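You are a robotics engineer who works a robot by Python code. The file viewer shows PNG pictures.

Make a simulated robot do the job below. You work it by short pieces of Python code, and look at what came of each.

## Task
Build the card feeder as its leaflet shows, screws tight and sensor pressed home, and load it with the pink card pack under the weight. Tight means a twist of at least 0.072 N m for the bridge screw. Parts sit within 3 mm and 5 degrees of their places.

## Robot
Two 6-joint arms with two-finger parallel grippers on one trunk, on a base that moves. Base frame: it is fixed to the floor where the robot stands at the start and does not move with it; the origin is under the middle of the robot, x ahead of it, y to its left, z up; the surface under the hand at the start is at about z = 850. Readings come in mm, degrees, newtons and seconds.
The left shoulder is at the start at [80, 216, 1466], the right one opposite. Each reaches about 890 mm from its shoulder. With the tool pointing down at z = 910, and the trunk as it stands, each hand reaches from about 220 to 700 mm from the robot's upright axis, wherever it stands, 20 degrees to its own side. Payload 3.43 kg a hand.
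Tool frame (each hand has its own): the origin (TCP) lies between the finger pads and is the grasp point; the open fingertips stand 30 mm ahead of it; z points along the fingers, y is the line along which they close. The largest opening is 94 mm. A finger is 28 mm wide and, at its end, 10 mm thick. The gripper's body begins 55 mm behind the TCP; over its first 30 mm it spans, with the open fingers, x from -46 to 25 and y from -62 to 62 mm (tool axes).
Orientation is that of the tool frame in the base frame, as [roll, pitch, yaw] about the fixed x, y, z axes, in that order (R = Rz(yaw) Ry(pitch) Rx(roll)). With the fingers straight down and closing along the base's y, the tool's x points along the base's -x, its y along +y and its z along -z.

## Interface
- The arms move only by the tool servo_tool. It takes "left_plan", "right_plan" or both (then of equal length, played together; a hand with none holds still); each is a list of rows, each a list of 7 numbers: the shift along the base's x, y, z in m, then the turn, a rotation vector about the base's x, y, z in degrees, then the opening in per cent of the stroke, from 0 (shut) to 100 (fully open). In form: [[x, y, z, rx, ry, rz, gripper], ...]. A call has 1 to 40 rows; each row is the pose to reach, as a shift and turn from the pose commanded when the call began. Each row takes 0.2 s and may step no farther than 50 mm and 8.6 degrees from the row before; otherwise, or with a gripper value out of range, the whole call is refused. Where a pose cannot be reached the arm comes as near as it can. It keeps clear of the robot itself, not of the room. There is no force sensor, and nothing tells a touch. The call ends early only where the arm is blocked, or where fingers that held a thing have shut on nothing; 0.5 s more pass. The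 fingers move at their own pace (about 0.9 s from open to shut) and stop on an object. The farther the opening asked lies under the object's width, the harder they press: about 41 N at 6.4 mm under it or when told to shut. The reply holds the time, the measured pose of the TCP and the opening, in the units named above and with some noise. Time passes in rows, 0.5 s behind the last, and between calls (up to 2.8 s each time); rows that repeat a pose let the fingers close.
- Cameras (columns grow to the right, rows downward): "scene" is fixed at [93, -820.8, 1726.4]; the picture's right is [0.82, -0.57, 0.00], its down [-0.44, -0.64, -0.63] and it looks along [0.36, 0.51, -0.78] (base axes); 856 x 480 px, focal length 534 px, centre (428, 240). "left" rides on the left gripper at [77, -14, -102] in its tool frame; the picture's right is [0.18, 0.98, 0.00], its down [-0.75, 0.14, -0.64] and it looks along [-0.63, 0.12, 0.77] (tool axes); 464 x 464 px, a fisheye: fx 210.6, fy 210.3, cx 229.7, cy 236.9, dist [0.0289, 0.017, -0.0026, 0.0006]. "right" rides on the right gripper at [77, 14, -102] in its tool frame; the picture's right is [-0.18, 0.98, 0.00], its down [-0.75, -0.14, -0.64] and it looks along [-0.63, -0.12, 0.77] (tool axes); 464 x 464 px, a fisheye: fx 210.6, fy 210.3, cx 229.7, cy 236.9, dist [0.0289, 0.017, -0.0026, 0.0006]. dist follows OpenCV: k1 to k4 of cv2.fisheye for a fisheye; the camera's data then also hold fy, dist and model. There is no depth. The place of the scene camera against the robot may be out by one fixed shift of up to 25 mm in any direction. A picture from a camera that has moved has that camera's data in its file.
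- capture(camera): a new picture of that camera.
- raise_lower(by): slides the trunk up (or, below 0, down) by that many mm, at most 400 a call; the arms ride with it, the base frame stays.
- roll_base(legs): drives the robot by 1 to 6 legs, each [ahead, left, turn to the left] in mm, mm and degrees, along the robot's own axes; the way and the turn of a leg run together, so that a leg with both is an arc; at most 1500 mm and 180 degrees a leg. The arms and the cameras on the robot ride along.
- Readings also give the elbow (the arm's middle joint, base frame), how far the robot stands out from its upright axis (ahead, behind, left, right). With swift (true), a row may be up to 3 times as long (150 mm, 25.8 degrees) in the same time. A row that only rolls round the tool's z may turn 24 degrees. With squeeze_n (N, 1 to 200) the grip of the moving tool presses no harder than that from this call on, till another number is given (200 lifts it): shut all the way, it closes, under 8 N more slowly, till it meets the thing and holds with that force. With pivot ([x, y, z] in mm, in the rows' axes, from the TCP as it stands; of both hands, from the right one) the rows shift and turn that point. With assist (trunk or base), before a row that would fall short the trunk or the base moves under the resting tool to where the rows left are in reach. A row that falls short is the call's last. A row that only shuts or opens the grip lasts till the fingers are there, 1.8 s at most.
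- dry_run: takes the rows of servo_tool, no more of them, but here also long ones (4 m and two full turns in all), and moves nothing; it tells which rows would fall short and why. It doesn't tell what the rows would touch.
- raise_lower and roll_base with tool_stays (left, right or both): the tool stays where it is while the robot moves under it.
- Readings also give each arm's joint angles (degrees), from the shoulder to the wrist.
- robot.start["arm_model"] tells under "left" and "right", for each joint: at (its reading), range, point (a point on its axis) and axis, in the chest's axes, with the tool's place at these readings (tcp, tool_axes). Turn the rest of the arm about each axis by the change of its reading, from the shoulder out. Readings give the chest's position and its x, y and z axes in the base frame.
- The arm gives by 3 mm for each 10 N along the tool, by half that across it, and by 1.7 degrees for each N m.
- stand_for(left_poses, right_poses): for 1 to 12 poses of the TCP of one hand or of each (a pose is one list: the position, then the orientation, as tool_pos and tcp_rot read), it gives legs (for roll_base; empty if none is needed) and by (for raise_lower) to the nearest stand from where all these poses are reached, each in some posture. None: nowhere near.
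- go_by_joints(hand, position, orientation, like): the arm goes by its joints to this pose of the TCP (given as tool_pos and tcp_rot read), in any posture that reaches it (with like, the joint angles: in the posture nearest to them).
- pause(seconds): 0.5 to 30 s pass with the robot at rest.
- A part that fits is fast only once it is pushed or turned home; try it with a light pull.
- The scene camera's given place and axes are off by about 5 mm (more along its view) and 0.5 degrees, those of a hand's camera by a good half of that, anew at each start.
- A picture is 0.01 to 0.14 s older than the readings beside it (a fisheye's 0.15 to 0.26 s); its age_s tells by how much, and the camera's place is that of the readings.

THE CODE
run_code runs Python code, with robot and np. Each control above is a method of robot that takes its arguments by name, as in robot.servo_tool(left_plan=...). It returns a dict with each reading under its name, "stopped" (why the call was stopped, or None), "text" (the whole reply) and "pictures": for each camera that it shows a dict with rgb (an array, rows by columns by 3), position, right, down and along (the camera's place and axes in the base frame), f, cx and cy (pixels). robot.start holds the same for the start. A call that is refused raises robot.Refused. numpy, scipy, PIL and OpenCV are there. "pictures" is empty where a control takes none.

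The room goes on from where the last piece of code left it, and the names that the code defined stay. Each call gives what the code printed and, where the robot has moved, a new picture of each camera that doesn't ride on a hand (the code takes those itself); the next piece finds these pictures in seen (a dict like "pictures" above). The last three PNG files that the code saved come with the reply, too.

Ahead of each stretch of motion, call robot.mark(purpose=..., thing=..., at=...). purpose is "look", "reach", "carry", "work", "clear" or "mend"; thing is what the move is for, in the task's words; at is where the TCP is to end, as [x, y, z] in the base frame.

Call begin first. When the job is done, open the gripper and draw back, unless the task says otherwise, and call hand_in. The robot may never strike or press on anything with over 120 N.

Request:
begin()

```text
The code runs in /workdir/runs/start0.
t: 0.0
left_tool_pos: [637.0, -43.0, 1155.7]
left_tcp_rot: [179.9, 0.0, 179.9]
left_finger_gap: 93.8
left_joint angles: [-24.9, 51.6, 0.0, 61.7, 0.0, -113.4, 24.9]
left_elbow: [359.4, 86.6, 1272.8]
right_tool_pos: [274.7, -420.2, 998.5]
right_tcp_rot: [-179.8, 0.1, -180.0]
right_finger_gap: 94.0
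right_joint angles: [46.5, -9.3, 0.0, 124.6, -0.1, -115.2, -46.5]
right_elbow: [65.0, -199.3, 1101.5]
trunk travel left (down, up): [-797.0, 43.0]
robot x, y, heading: [-2.1, 1.7, 0.0]
stands out: [688.0, 334.0, 308.0, 482.0]
chest position: [0.2, 0.6, 1466.0]
chest axes: [[1.0, 0.0, -0.0002], [0.0, 1.0, 0.0001], [0.0002, -0.0001, 1.0]]
at 0 s; pictures: scene
```

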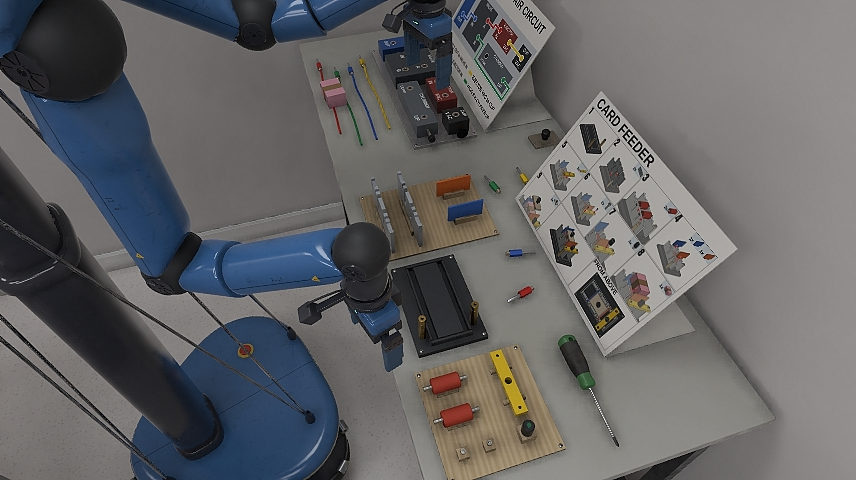

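```python
from PIL import Image
import cv2, json
print(robot.start.keys())
print(robot.start['text'])
print(json.dumps(robot.start['arm_model'],default=str))
def cap(cam):
    r=robot.capture(camera=cam); return r['pictures'][cam]
P={}
for c in ['scene','left','right']:
    p=cap(c); P[c]=p
    print(c,{k:v for k,v in p.items() if k!='rgb'})
    im=Image.fromarray(p['rgb']); im=im.resize((im.width*2,im.height*2),Image.LANCZOS); im.save(c+'.png')
```

```text
dict_keys(['stopped', 'text', 't', 'left_tool_pos', 'left_tcp_rot', 'left_finger_gap', 'left_joint angles', 'left_elbow', 'right_tool_pos', 'right_tcp_rot', 'right_finger_gap', 'right_joint angles', 'right_elbow', 'trunk travel left (down, up)', 'robot x, y, heading', 'stands out', 'chest position', 'chest axes', 'pictures', 'arm_model'])
t: 0.0
left_tool_pos: [637.0, -43.0, 1155.7]
left_tcp_rot: [179.9, 0.0, 179.9]
left_finger_gap: 93.8
left_joint angles: [-24.9, 51.6, 0.0, 61.7, 0.0, -113.4, 24.9]
left_elbow: [359.4, 86.6, 1272.8]
right_tool_pos: [274.7, -420.2, 998.5]
right_tcp_rot: [-179.8, 0.1, -180.0]
right_finger_gap: 94.0
right_joint angles: [46.5, -9.3, 0.0, 124.6, -0.1, -115.2, -46.5]
right_elbow: [65.0, -199.3, 1101.5]
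trunk travel left (down, up): [-797.0, 43.0]
robot x, y, heading: [-2.1, 1.7, 0.0]
stands out: [688.0, 334.0, 308.0, 482.0]
chest position: [0.2, 0.6, 1466.0]
chest axes: [[1.0, 0.0, -0.0002], [0.0, 1.0, 0.0001], [0.0002, -0.0001, 1.0]]
{"left": {"at": [-24.93, 51.62, 0.0, 61.74, -0.01, -113.36, 24.91], "range": [[-107.0, 107.0], [-66.0, 124.0], [0.0, 0.0], [2.0, 147.0], [-164.0, 164.0], [-115.0, 115.0], [-172.0, 172.0]], "point": [[79.7, 215.8, 102.1], [79.7, 215.8, 0.2], [157.0, 179.8, -67.3], [358.2, 86.3, -195.8], [456.1, 40.8, -189.4], [635.8, -42.8, -103.8], [635.9, -42.8, -173.8]], "axis": [[-0.0002, 0.0001, 1.0], [-0.4215, -0.9068, 0.0], [0.0, 0.0, 0.0], [-0.4215, -0.9068, 0.0], [-0.8324, 0.387, -0.3967], [-0.4215, -0.9068, -0.0001], [-0.0001, -0.0001, 1.0]], "slides": [false, false, false, false, false, false, false], "tcp": [635.9, -42.8, -308.8], "tool_axes": [[-1.0, 0.0003, -0.0001], [0.0003, 1.0, 0.0001], [0.0001, 0.0001, -1.0]]}, "right": {"at": [46.45, -9.29, 0.0, 124.62, -0.06, -115.16, -46.48], "range": [[-107.0, 107.0], [-66.0, 124.0], [0.0, 0.0], [2.0, 147.0], [-164.0, 164.0], [-115.0, 115.0], [-172.0, 172.0]], "point": [[79.7, -215.5, 102.1], [79.7, -215.5, 0.2], [67.6, -202.8, -107.1], [64.6, -199.6, -363.4], [138.8, -277.7, -353.4], [273.2, -419.1, -260.9], [273.4, -419.3, -330.9]], "axis": [[0.0002, -0.0001, -1.0], [-0.7248, -0.6889, -0.0001], [0.0, 0.0, 0.0], [-0.7248, -0.6889, -0.0001], [0.6226, -0.6551, 0.4281], [-0.7252, -0.6886, 0.0009], [0.0015, -0.0029, -1.0]], "slides": [false, false, false, false, false, false, false], "tcp": [273.6, -419.7, -465.9], "tool_axes": [[-1.0, 0.0001, -0.0015], [0.0001, 1.0, -0.0029], [0.0015, -0.0029, -1.0]]}}
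scene {'position': array([  93. , -820.8, 1726.4]), 'right': array([ 0.8216, -0.5701,  0.    ]), 'down': array([-0.4448, -0.641 , -0.6256]), 'along': array([ 0.3566,  0.5139, -0.7802]), 'f': 534.1, 'cx': 428.0, 'cy': 240.0, 'age_s': 0.078}
left {'position': array([ 559. ,  -57.1, 1257. ]), 'right': array([-1.841e-01,  9.829e-01, -7.000e-04]), 'down': array([0.7533, 0.1417, 0.6422]), 'along': array([ 0.6313,  0.1177, -0.7666]), 'f': 210.6, 'cx': 229.7, 'cy': 236.9, 'fy': 210.3, 'dist': array([ 0.0289,  0.017 , -0.0026,  0.0006]), 'model': 'fisheye', 'age_s': 0.236}
right {'position': array([ 196.2, -404.6, 1099.6]), 'right': array([ 0.1848,  0.9828, -0.0019]), 'down': array([ 0.7532, -0.1405,  0.6426]), 'along': array([ 0.6313, -0.1202, -0.7662]), 'f': 210.6, 'cx': 229.7, 'cy': 236.9, 'fy': 210.3, 'dist': array([ 0.0289,  0.017 , -0.0026,  0.0006]), 'model': 'fisheye', 'age_s': 0.209}
at 0 s; pictures: scene.png, left.png, right.png
```

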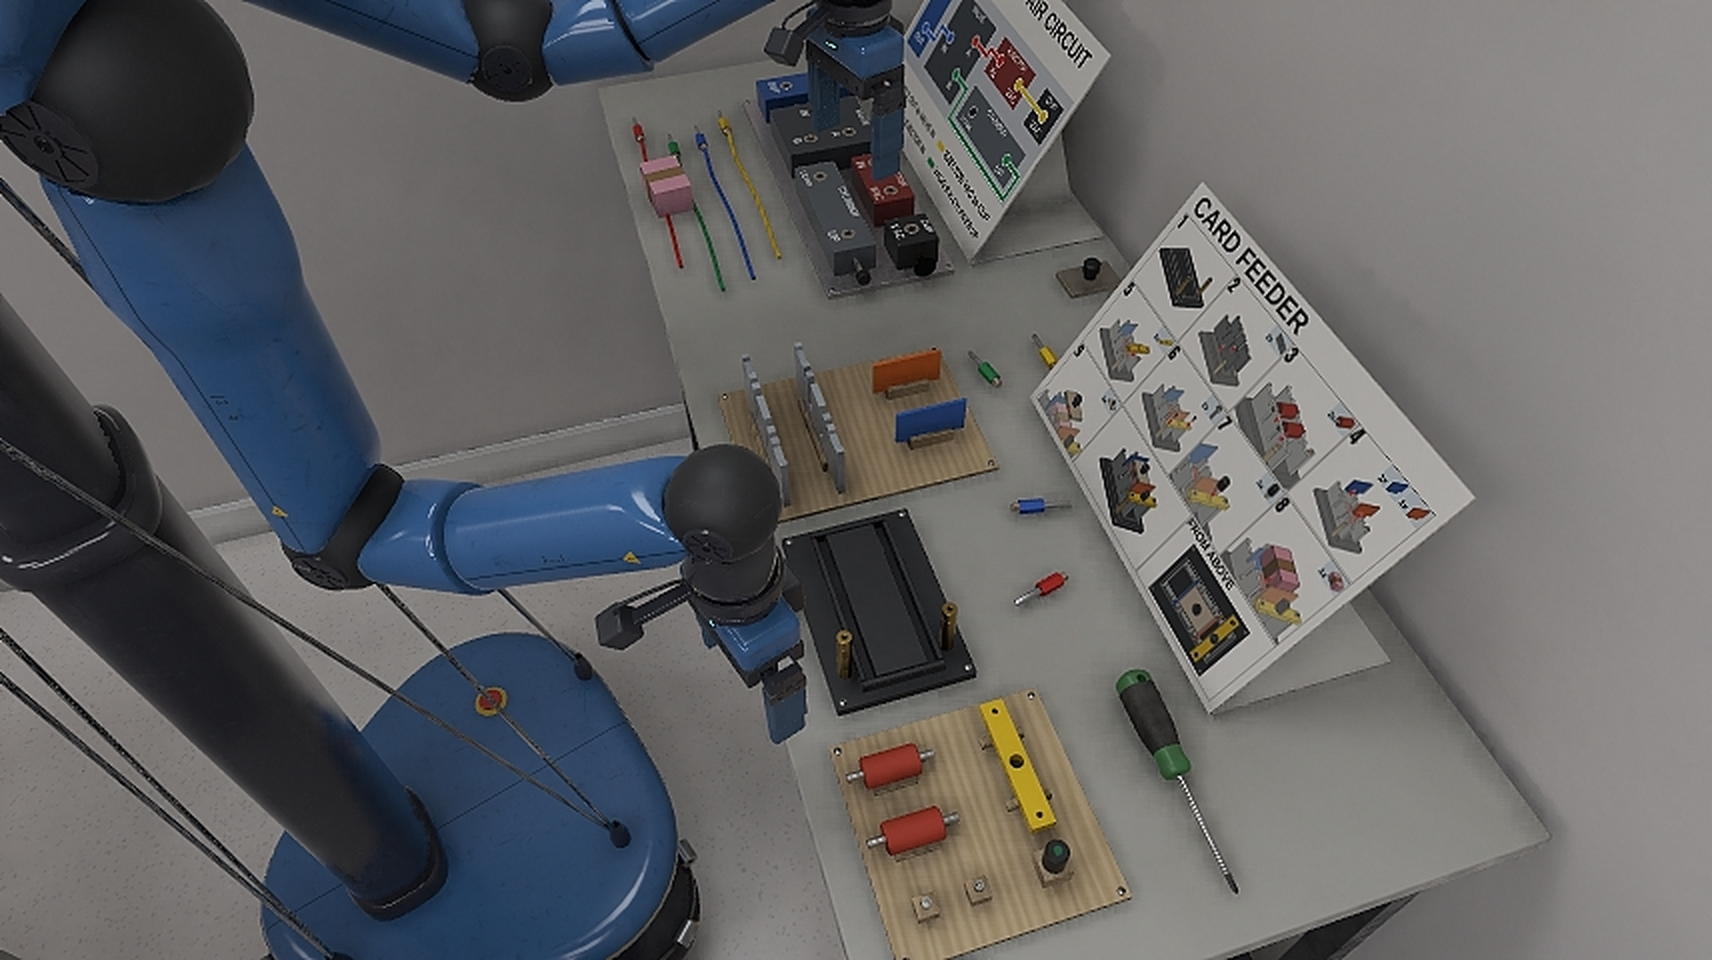

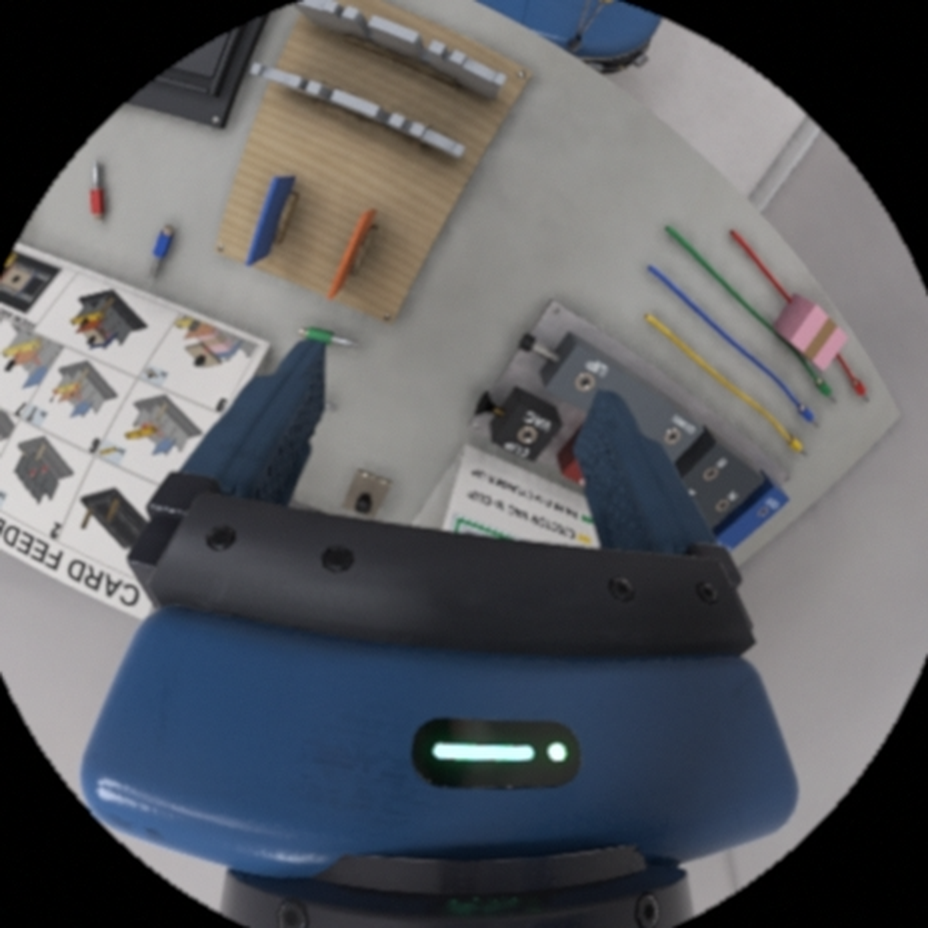

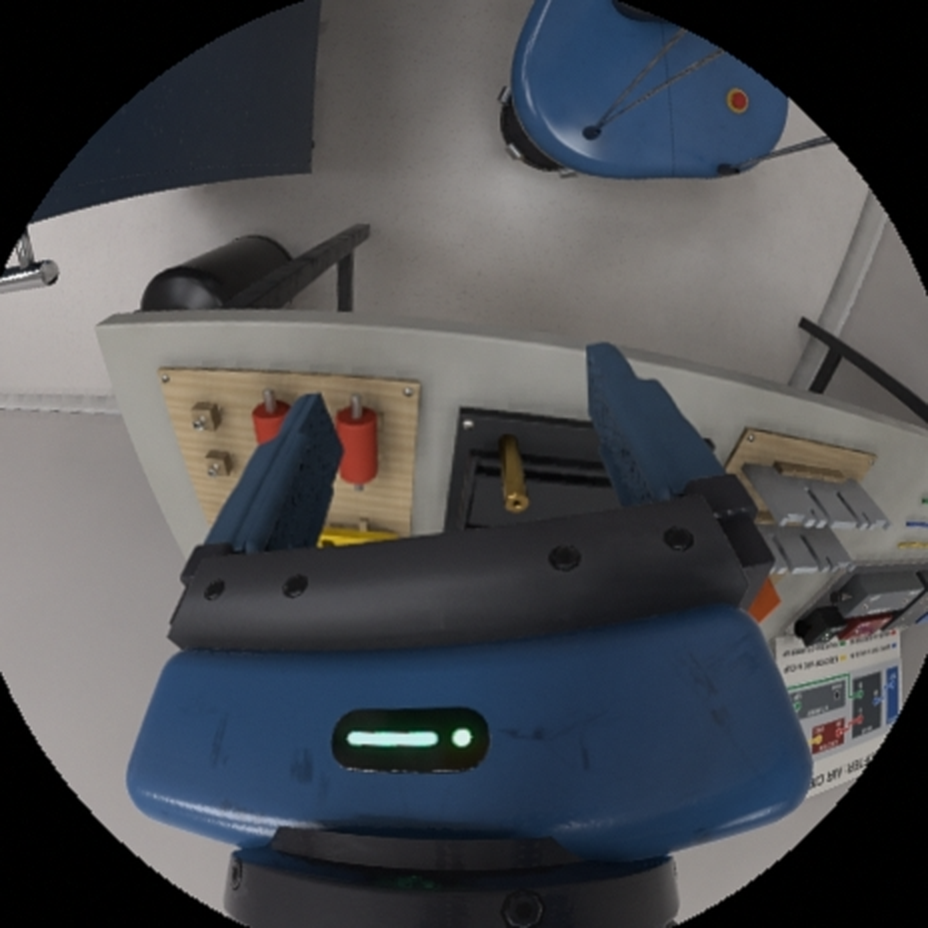

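```python
def avg(cam,n=8):
    ps=[cap(cam) for _ in range(n)]
    p=dict(ps[-1]); p['rgb']=np.mean([q['rgb'].astype(np.float32) for q in ps],0)
    for k in ['position','right','down','along']:
        p[k]=np.mean([q[k] for q in ps],0)
    return p
S0=avg('scene',16)
L0=avg('left',8); R0=avg('right',8)
def save(a,name):
    Image.fromarray(np.clip(a,0,255).astype(np.uint8)).save(name)
def crop(p,x0,y0,x1,y1,s=6,name='crop.png',gain=1.0):
    a=p['rgb'][y0:y1,x0:x1].astype(np.float32)
    a=cv2.resize(a,None,fx=s,fy=s,interpolation=cv2.INTER_CUBIC)*gain
    save(a,name)
src=np.float32([[601,91],[737.5,248.5],[605.5,356],[515,199]])
dst=np.float32([[0,0],[1400,0],[1400,1100],[0,1100]])
H=cv2.getPerspectiveTransform(src,dst)
save(cv2.warpPerspective(S0['rgb'],H,(1400,1100),flags=cv2.INTER_LANCZOS4)*1.3,'leaf.png')
crop(S0,350,150,570,370,6,'c1.png',1.3)
crop(S0,400,320,640,480,6,'c2.png',1.3)
```

```text
at 0 s; pictures: leaf.png, c1.png, c2.png
```

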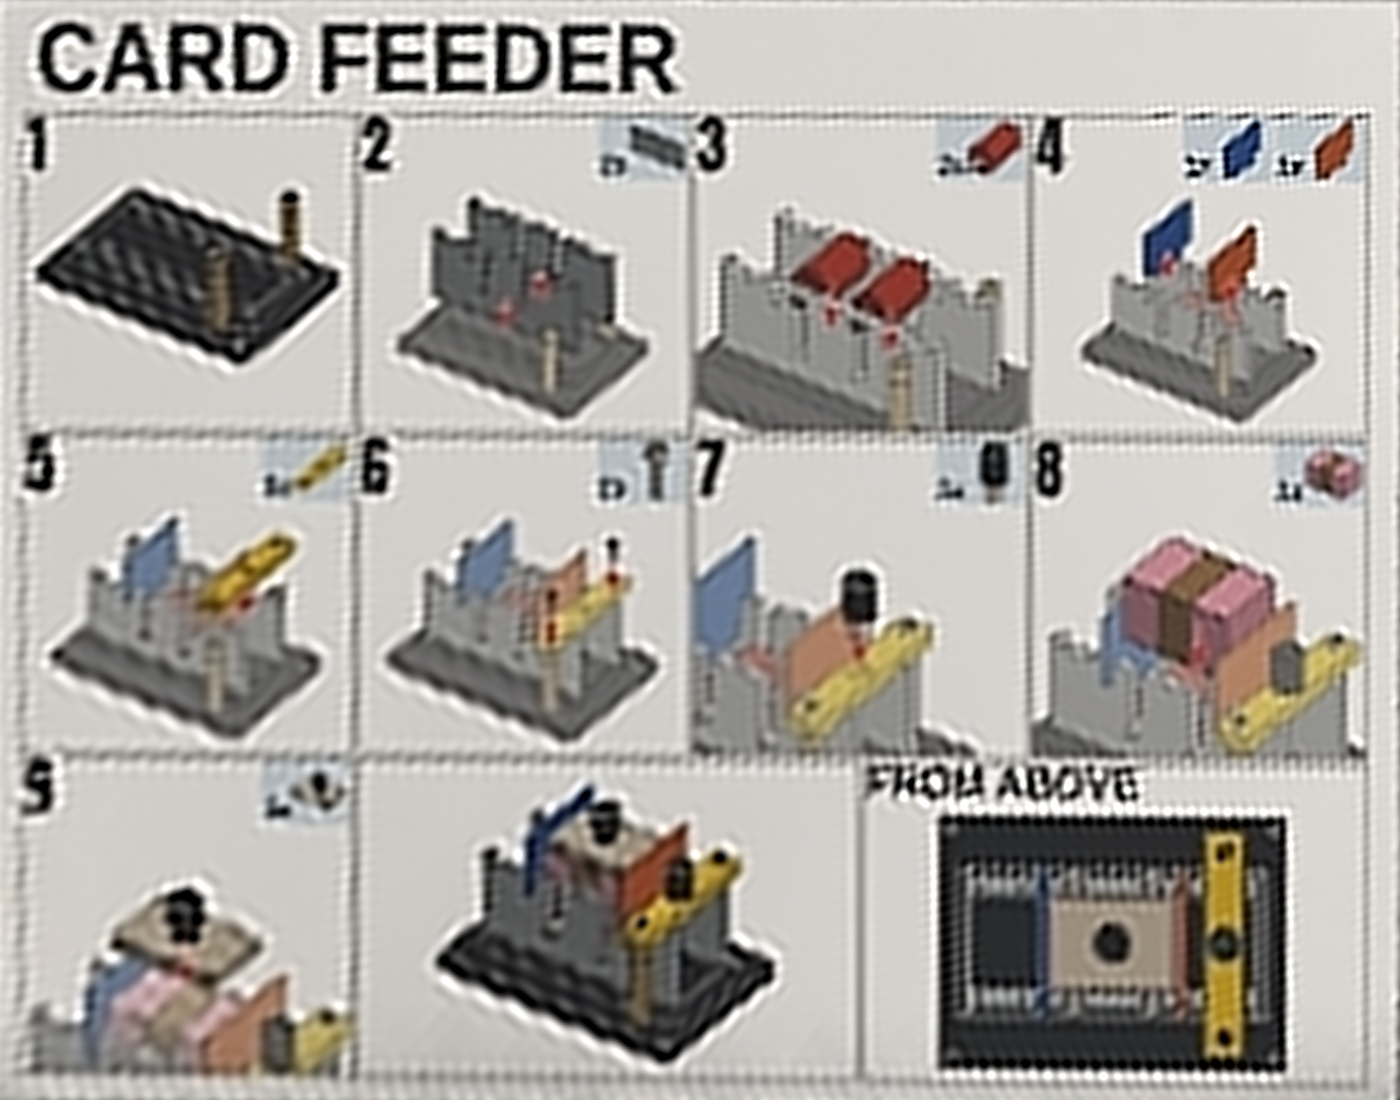

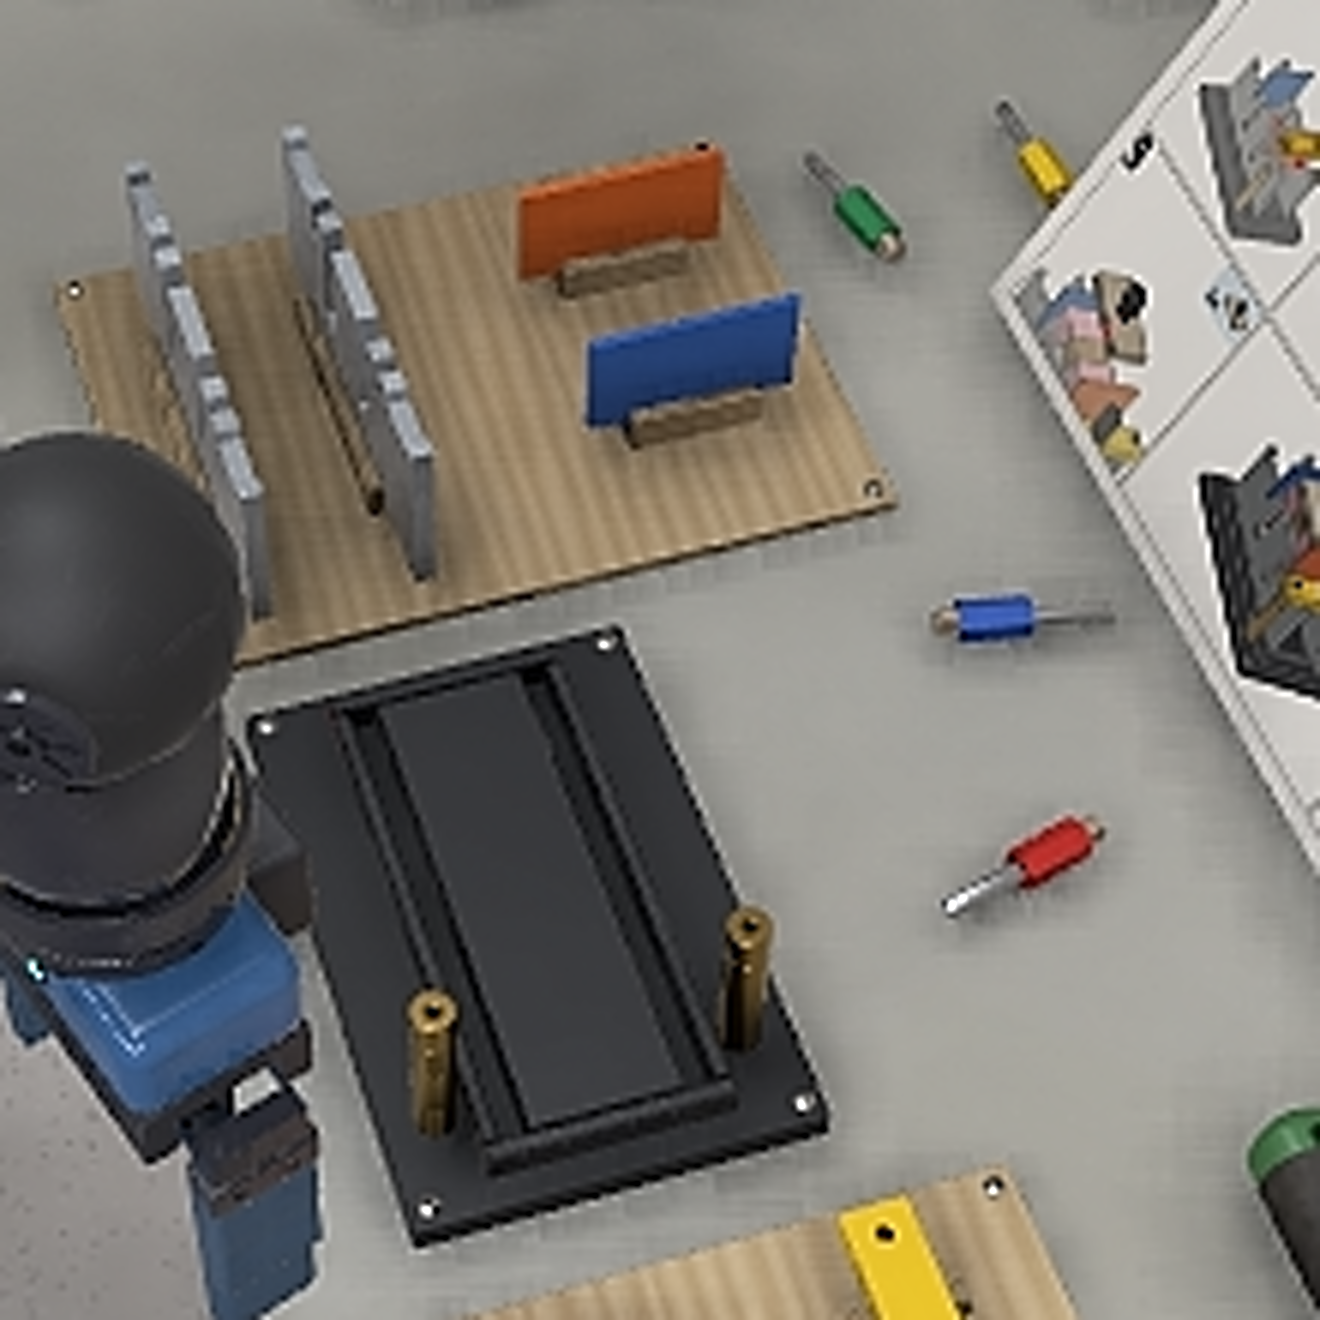

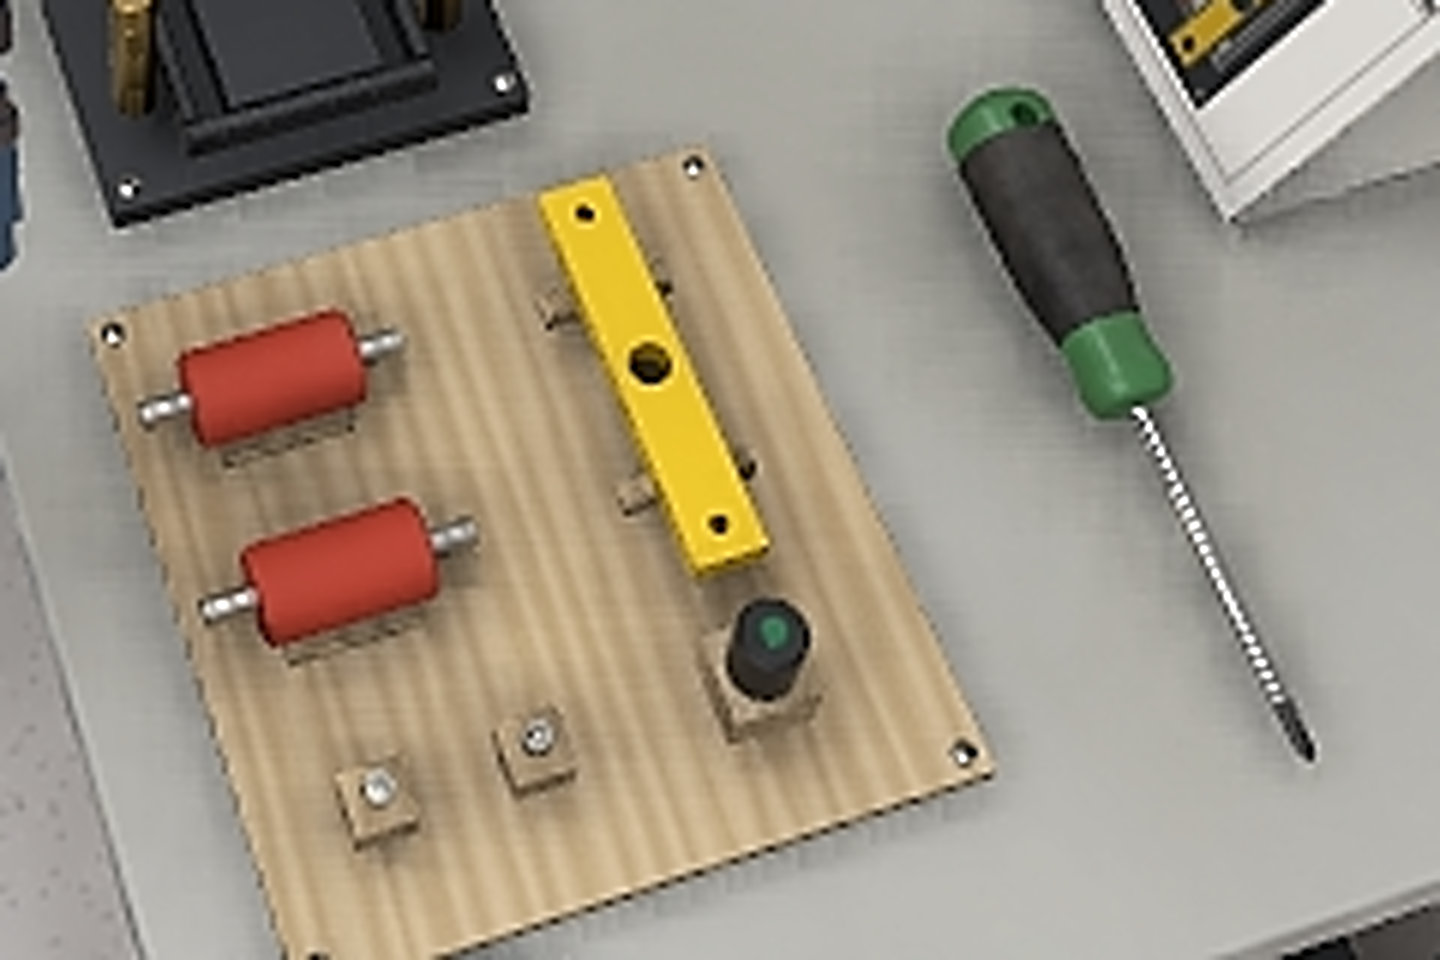

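```python
from scipy.spatial.transform import Rotation as Rot
from scipy.optimize import least_squares
np.set_printoptions(precision=2,suppress=True,linewidth=160)
def camR(p):
    M=np.stack([p['right'],p['down'],p['along']],1); u,s,vt=np.linalg.svd(M); return u@vt
def proj(p,X):
    X=np.asarray(X,float); c=(X-p['position'])@camR(p)
    if 'dist' in p:
        r=np.hypot(c[...,0],c[...,1])+1e-12; th=np.arctan2(r,c[...,2]); k=p['dist']
        td=th*(1+k[0]*th**2+k[1]*th**4+k[2]*th**6+k[3]*th**8)
        return np.stack([p['cx']+p['f']*td*c[...,0]/r,p['cy']+p['fy']*td*c[...,1]/r],-1)
    return np.stack([p['cx']+p['f']*c[...,0]/c[...,2],p['cy']+p['f']*c[...,1]/c[...,2]],-1)
def ray(p,uv):
    u,v=uv
    if 'dist' in p:
        a=(u-p['cx'])/p['f']; b=(v-p['cy'])/p['fy']; td=np.hypot(a,b)+1e-12; k=p['dist']; th=td
        for _ in range(30): th=td/(1+k[0]*th**2+k[1]*th**4+k[2]*th**6+k[3]*th**8)
        c=np.array([np.sin(th)*a/td,np.sin(th)*b/td,np.cos(th)])
    else:
        c=np.array([(u-p['cx'])/p['f'],(v-p['cy'])/p['f'],1.]); c/=np.linalg.norm(c)
    return camR(p)@c
def onz(p,uv,z):
    d=ray(p,uv); return p['position']+d*(z-p['position'][2])/d[2]
def tri(obs):
    A=np.zeros((3,3)); b=np.zeros(3)
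    for p,uv in obs:
        d=ray(p,uv); M=np.eye(3)-np.outer(d,d); A+=M; b+=M@p['position']
    X=np.linalg.solve(A,b)
    return X,[proj(p,X)-np.array(uv) for p,uv in obs]
def ortho(p,x0,x1,y0,y1,z,s=2,name='o.png',gain=1.3,grid=50):
    # picture: up=+x, left=+y
    xs=np.arange(x1,x0,-1/s); ys=np.arange(y1,y0,-1/s)
    X,Y=np.meshgrid(xs,ys,indexing='ij'); W=np.stack([X,Y,np.full_like(X,z)],-1)
    uv=proj(p,W).astype(np.float32)
    a=cv2.remap(p['rgb'].astype(np.float32),uv[...,0],uv[...,1],cv2.INTER_CUBIC)*gain
    a=np.clip(a,0,255).astype(np.uint8).copy(); o=a.copy()
    for x in np.arange(np.ceil(x0/grid)*grid,x1,grid):
        r=int(round((x1-x)*s)); cv2.line(o,(0,r),(a.shape[1],r),(0,255,255),1)
    for y in np.arange(np.ceil(y0/grid)*grid,y1,grid):
        c=int(round((y1-y)*s)); cv2.line(o,(c,0),(c,a.shape[0]),(0,255,255),1)
    a=cv2.addWeighted(a,.7,o,.3,0)
    for x in np.arange(np.ceil(x0/grid)*grid,x1,grid): cv2.putText(a,'%g'%x,(2,int((x1-x)*s)-2),0,.45,(255,0,255),1)
    for y in np.arange(np.ceil(y0/grid)*grid,y1,grid): cv2.putText(a,'%g'%y,(int((y1-y)*s)+2,12),0,.45,(255,0,255),1)
    save(a,name)
ortho(S0,100,1100,-900,600,850,1.1,'o1.png')
ortho(L0,100,1100,-900,600,850,1.1,'o2.png')
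ortho(R0,100,1100,-900,600,850,1.1,'o3.png')
```

```text
at 0 s; pictures: o1.png, o2.png, o3.png
```

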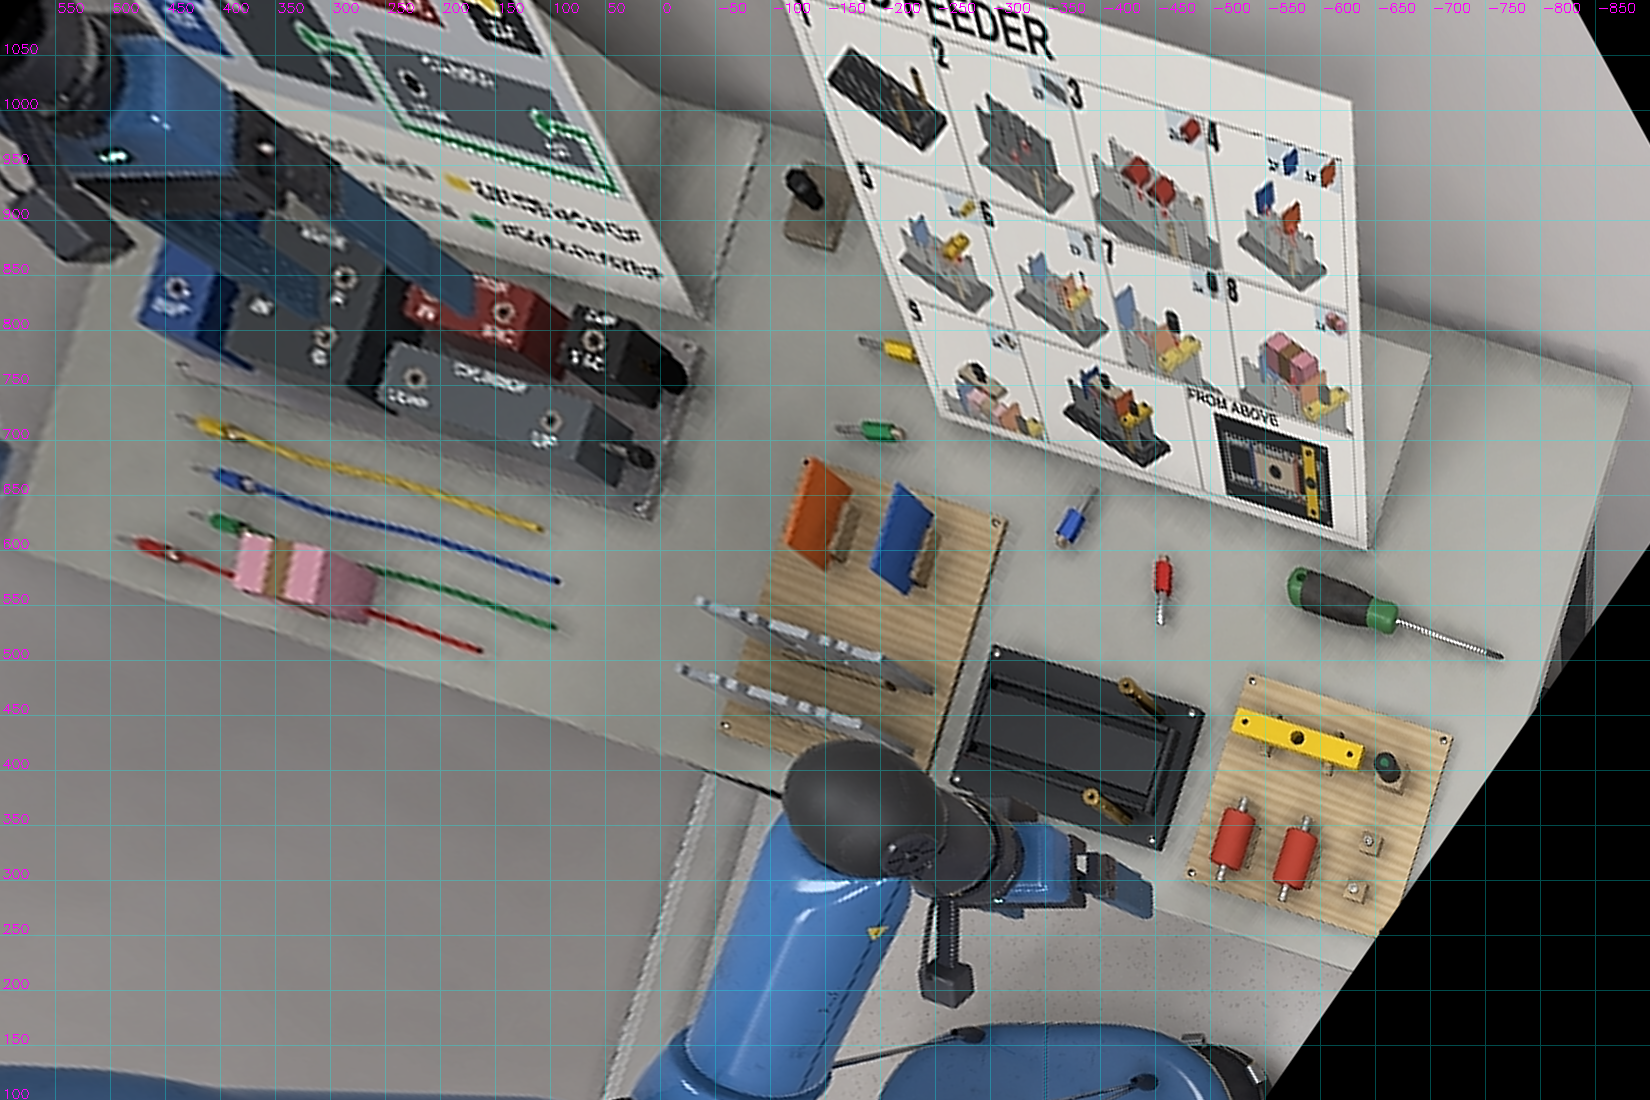

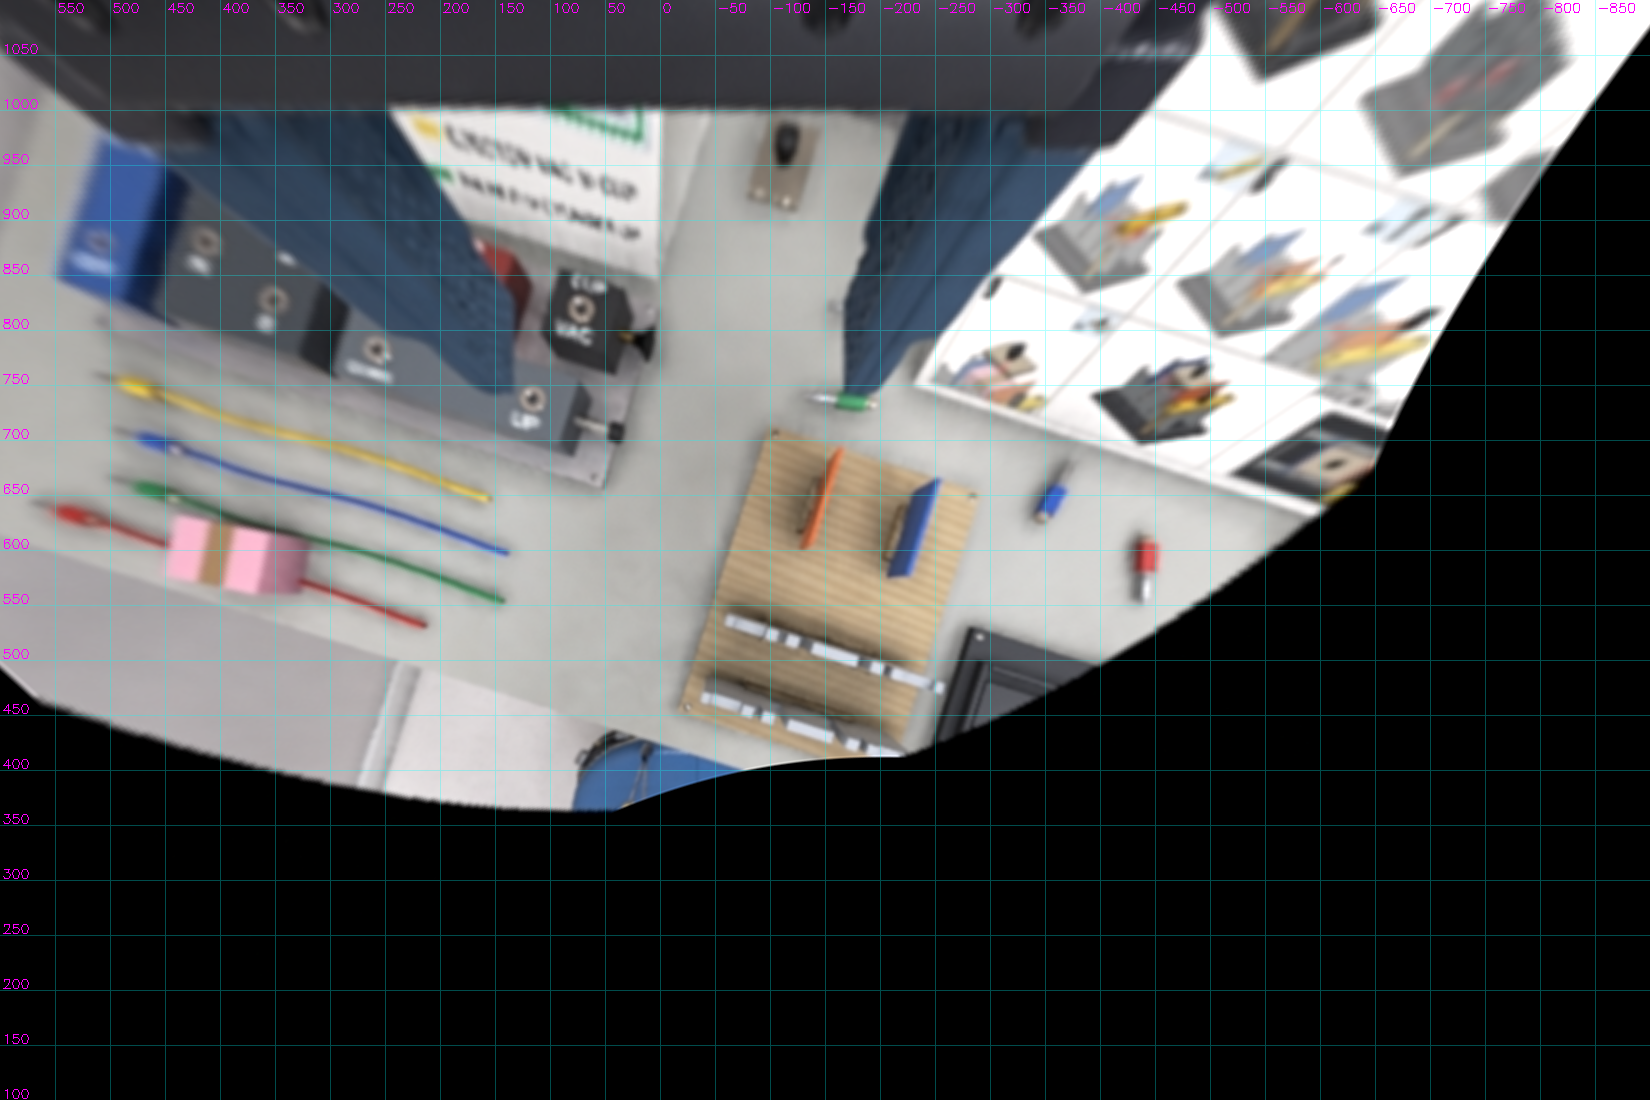

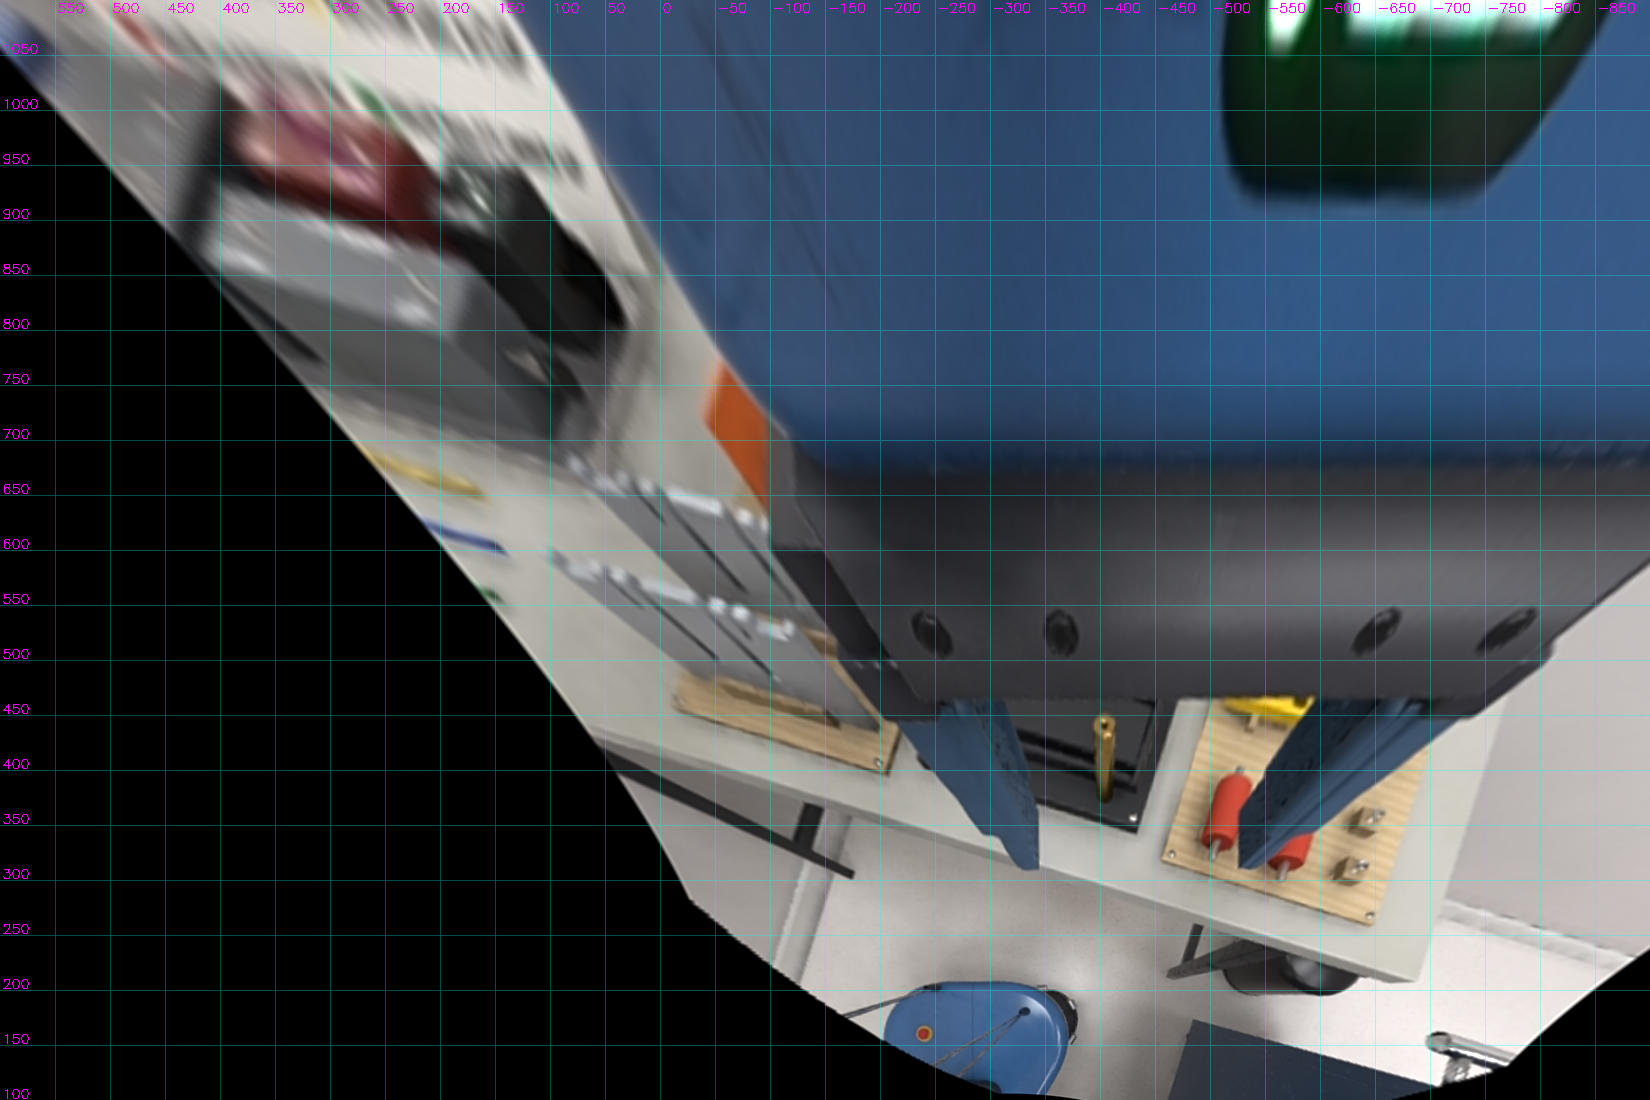

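```python
def view(p,target,fov=40,size=1000,up=(0,0,1),name='v.png',gain=1.3,w=None):
    # virtual pinhole camera looking at target
    a=np.array(target,float)-p['position']; a/=np.linalg.norm(a)
    r=np.cross(a,np.array(up,float)); r/=np.linalg.norm(r); d=np.cross(a,r)
    w=w or size
    f=size/2/np.tan(np.radians(fov/2))
    U,V=np.meshgrid(np.arange(w)-w/2,np.arange(size)-size/2)
    D=a+U[...,None]/f*r+V[...,None]/f*d
    uv=proj(p,p['position']+D*100).astype(np.float32)
    im=cv2.remap(p['rgb'].astype(np.float32),uv[...,0],uv[...,1],cv2.INTER_CUBIC)
    if name: save(im*gain,name)
    return dict(rgb=im,position=p['position'],right=r,down=d,along=a,f=f,cx=w/2,cy=size/2)
v=view(R0,[490,-140,890],35,name='v1.png')
v=view(L0,[490,-140,910],45,up=(1,0,0),name='v2.png',gain=1.1)
v=view(L0,[780,-330,1000],75,up=(0,0,1),name='v3.png',gain=1.0)
```

```text
at 0 s; pictures: v1.png, v2.png, v3.png
```

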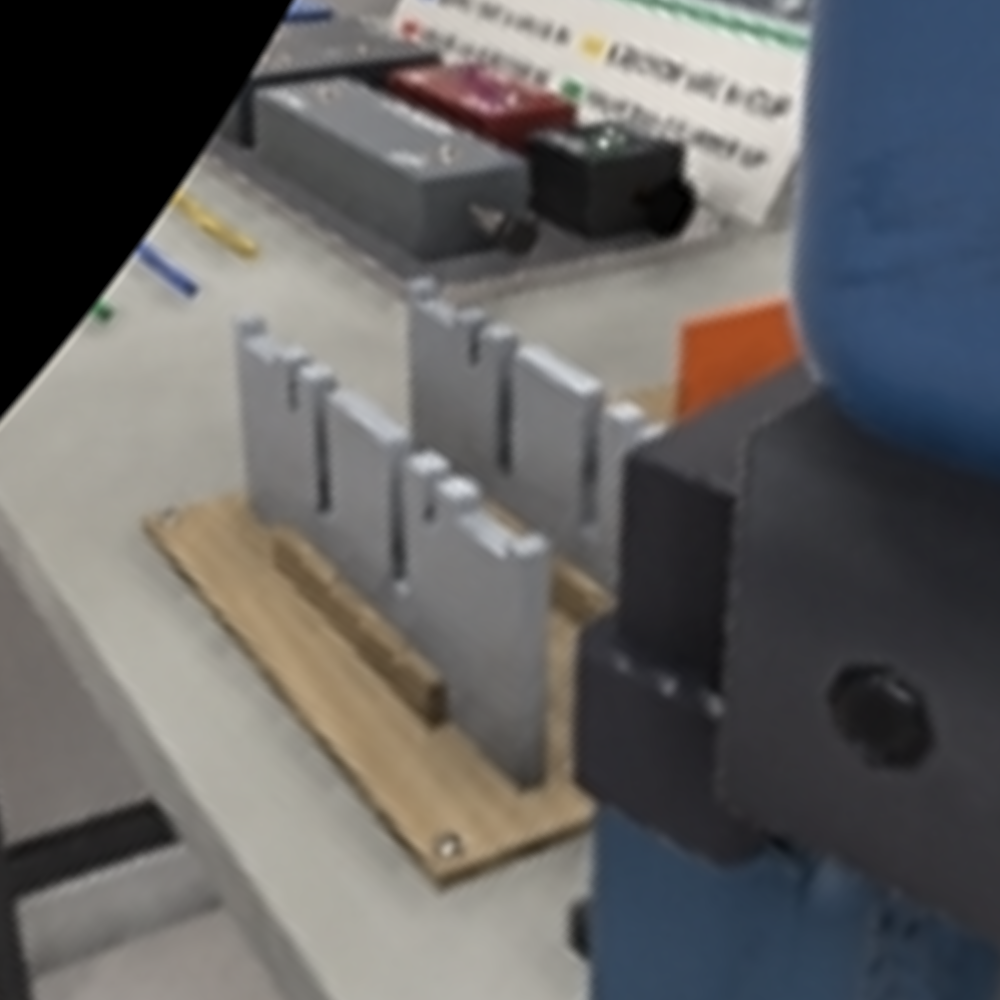

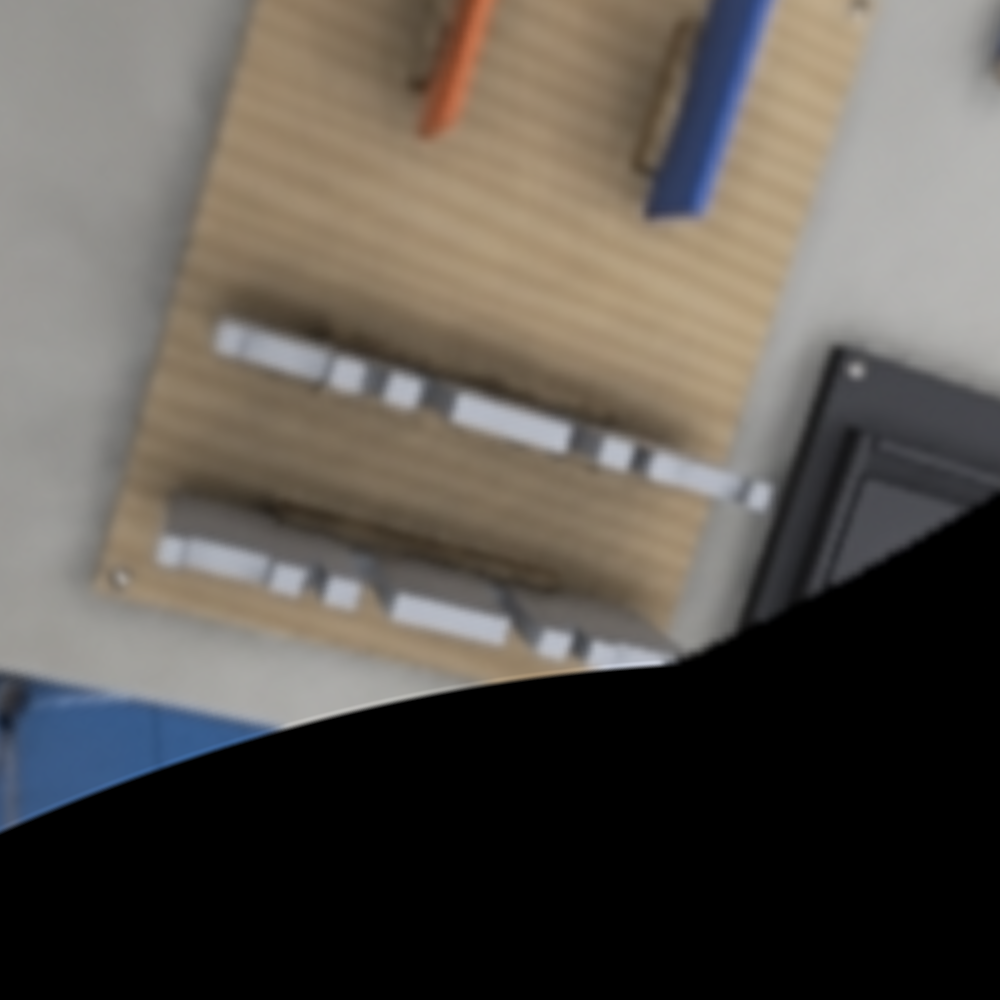

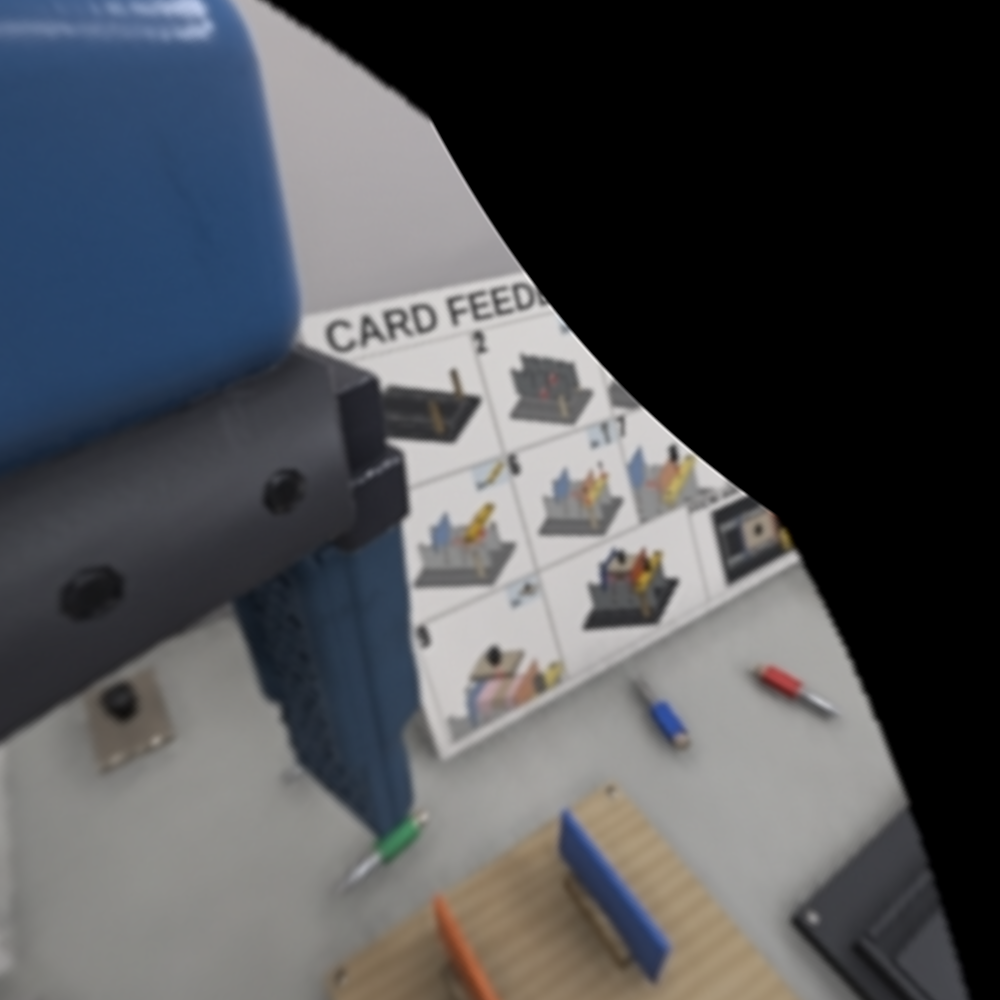

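```python
def tiles(items,r=10,s=12,name='t.png',cols=6,gain=1.3):
    T=[]
    for lab,p,uv in items:
        n=2*r*s; g=(np.arange(n)-n/2)/s
        U,V=np.meshgrid(uv[0]+g,uv[1]+g)
        a=cv2.remap(p['rgb'].astype(np.float32),U.astype(np.float32),V.astype(np.float32),cv2.INTER_CUBIC)
        a=np.clip(a*gain,0,255).astype(np.uint8).copy(); c=n//2
        for k in range(-r,r+1):
            L=8 if k%5==0 else 4
            cv2.line(a,(c+k*s,n-1),(c+k*s,n-1-L),(0,255,0),1); cv2.line(a,(0,c+k*s),(L,c+k*s),(0,255,0),1)
        cv2.line(a,(c-4,c),(c+4,c),(255,0,255),1); cv2.line(a,(c,c-4),(c,c+4),(255,0,255),1)
        cv2.putText(a,'%s %.1f,%.1f'%(lab,uv[0],uv[1]),(10,14),0,.45,(0,255,255),1)
        T.append(a)
    while len(T)%cols: T.append(np.zeros_like(T[0]))
    save(np.vstack([np.hstack(T[i:i+cols]) for i in range(0,len(T),cols)]),name)
def fc(x0,y0,s,u,v): return (x0+(u+.5)/s-.5,y0+(v+.5)/s-.5)
OB={}
OB['S0']={k:fc(350,150,6,*v) for k,v in dict(A1=(74,290),A2=(702,148),A3=(873,489),B1=(266,727),B2=(604,644),B3=(802,1104),B4=(428,1210),P1=(433,1012),P2=(749,926),gr=(868,219),bl=(995,618),rd=(1055,850)).items()}
OB['S0'].update({k:fc(400,320,6,*v) for k,v in dict(C1=(113,333),C2=(693,166),C3=(964,751),S1=(378,788),S2=(538,737)).items()})
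OB['S0'].update({k:fc(0,0,2,*v) for k,v in dict(up=(849,234),dn=(820,176),vac=(911,229),tr=(681,267),tg=(723,290),tb=(754,278)).items()})
OB['L0']={k:fc(0,0,2,*v) for k,v in dict(A1=(523,73),A2=(387,316),A3=(221,248),B2=(216,120),up=(585,382),dn=(672,436),vac=(527,435),tr=(733,232),tg=(668,229),tb=(650,268),bl=(163,244),rd=(97,202)).items()}
OB['R0']={k:fc(0,0,2,*v) for k,v in dict(C1=(408,391),C4=(166,378),B4=(468,424),P1=(517,502),A4=(751,434),A1=(870,457),S1=(199,423),S2=(213,468)).items()}
PICS={'S0':S0,'L0':L0,'R0':R0}
for i,k in enumerate(PICS): tiles([(n,PICS[k],uv) for n,uv in OB[k].items()],name='t%d.png'%i)
```

```text
at 0 s; pictures: t0.png, t1.png, t2.png
```

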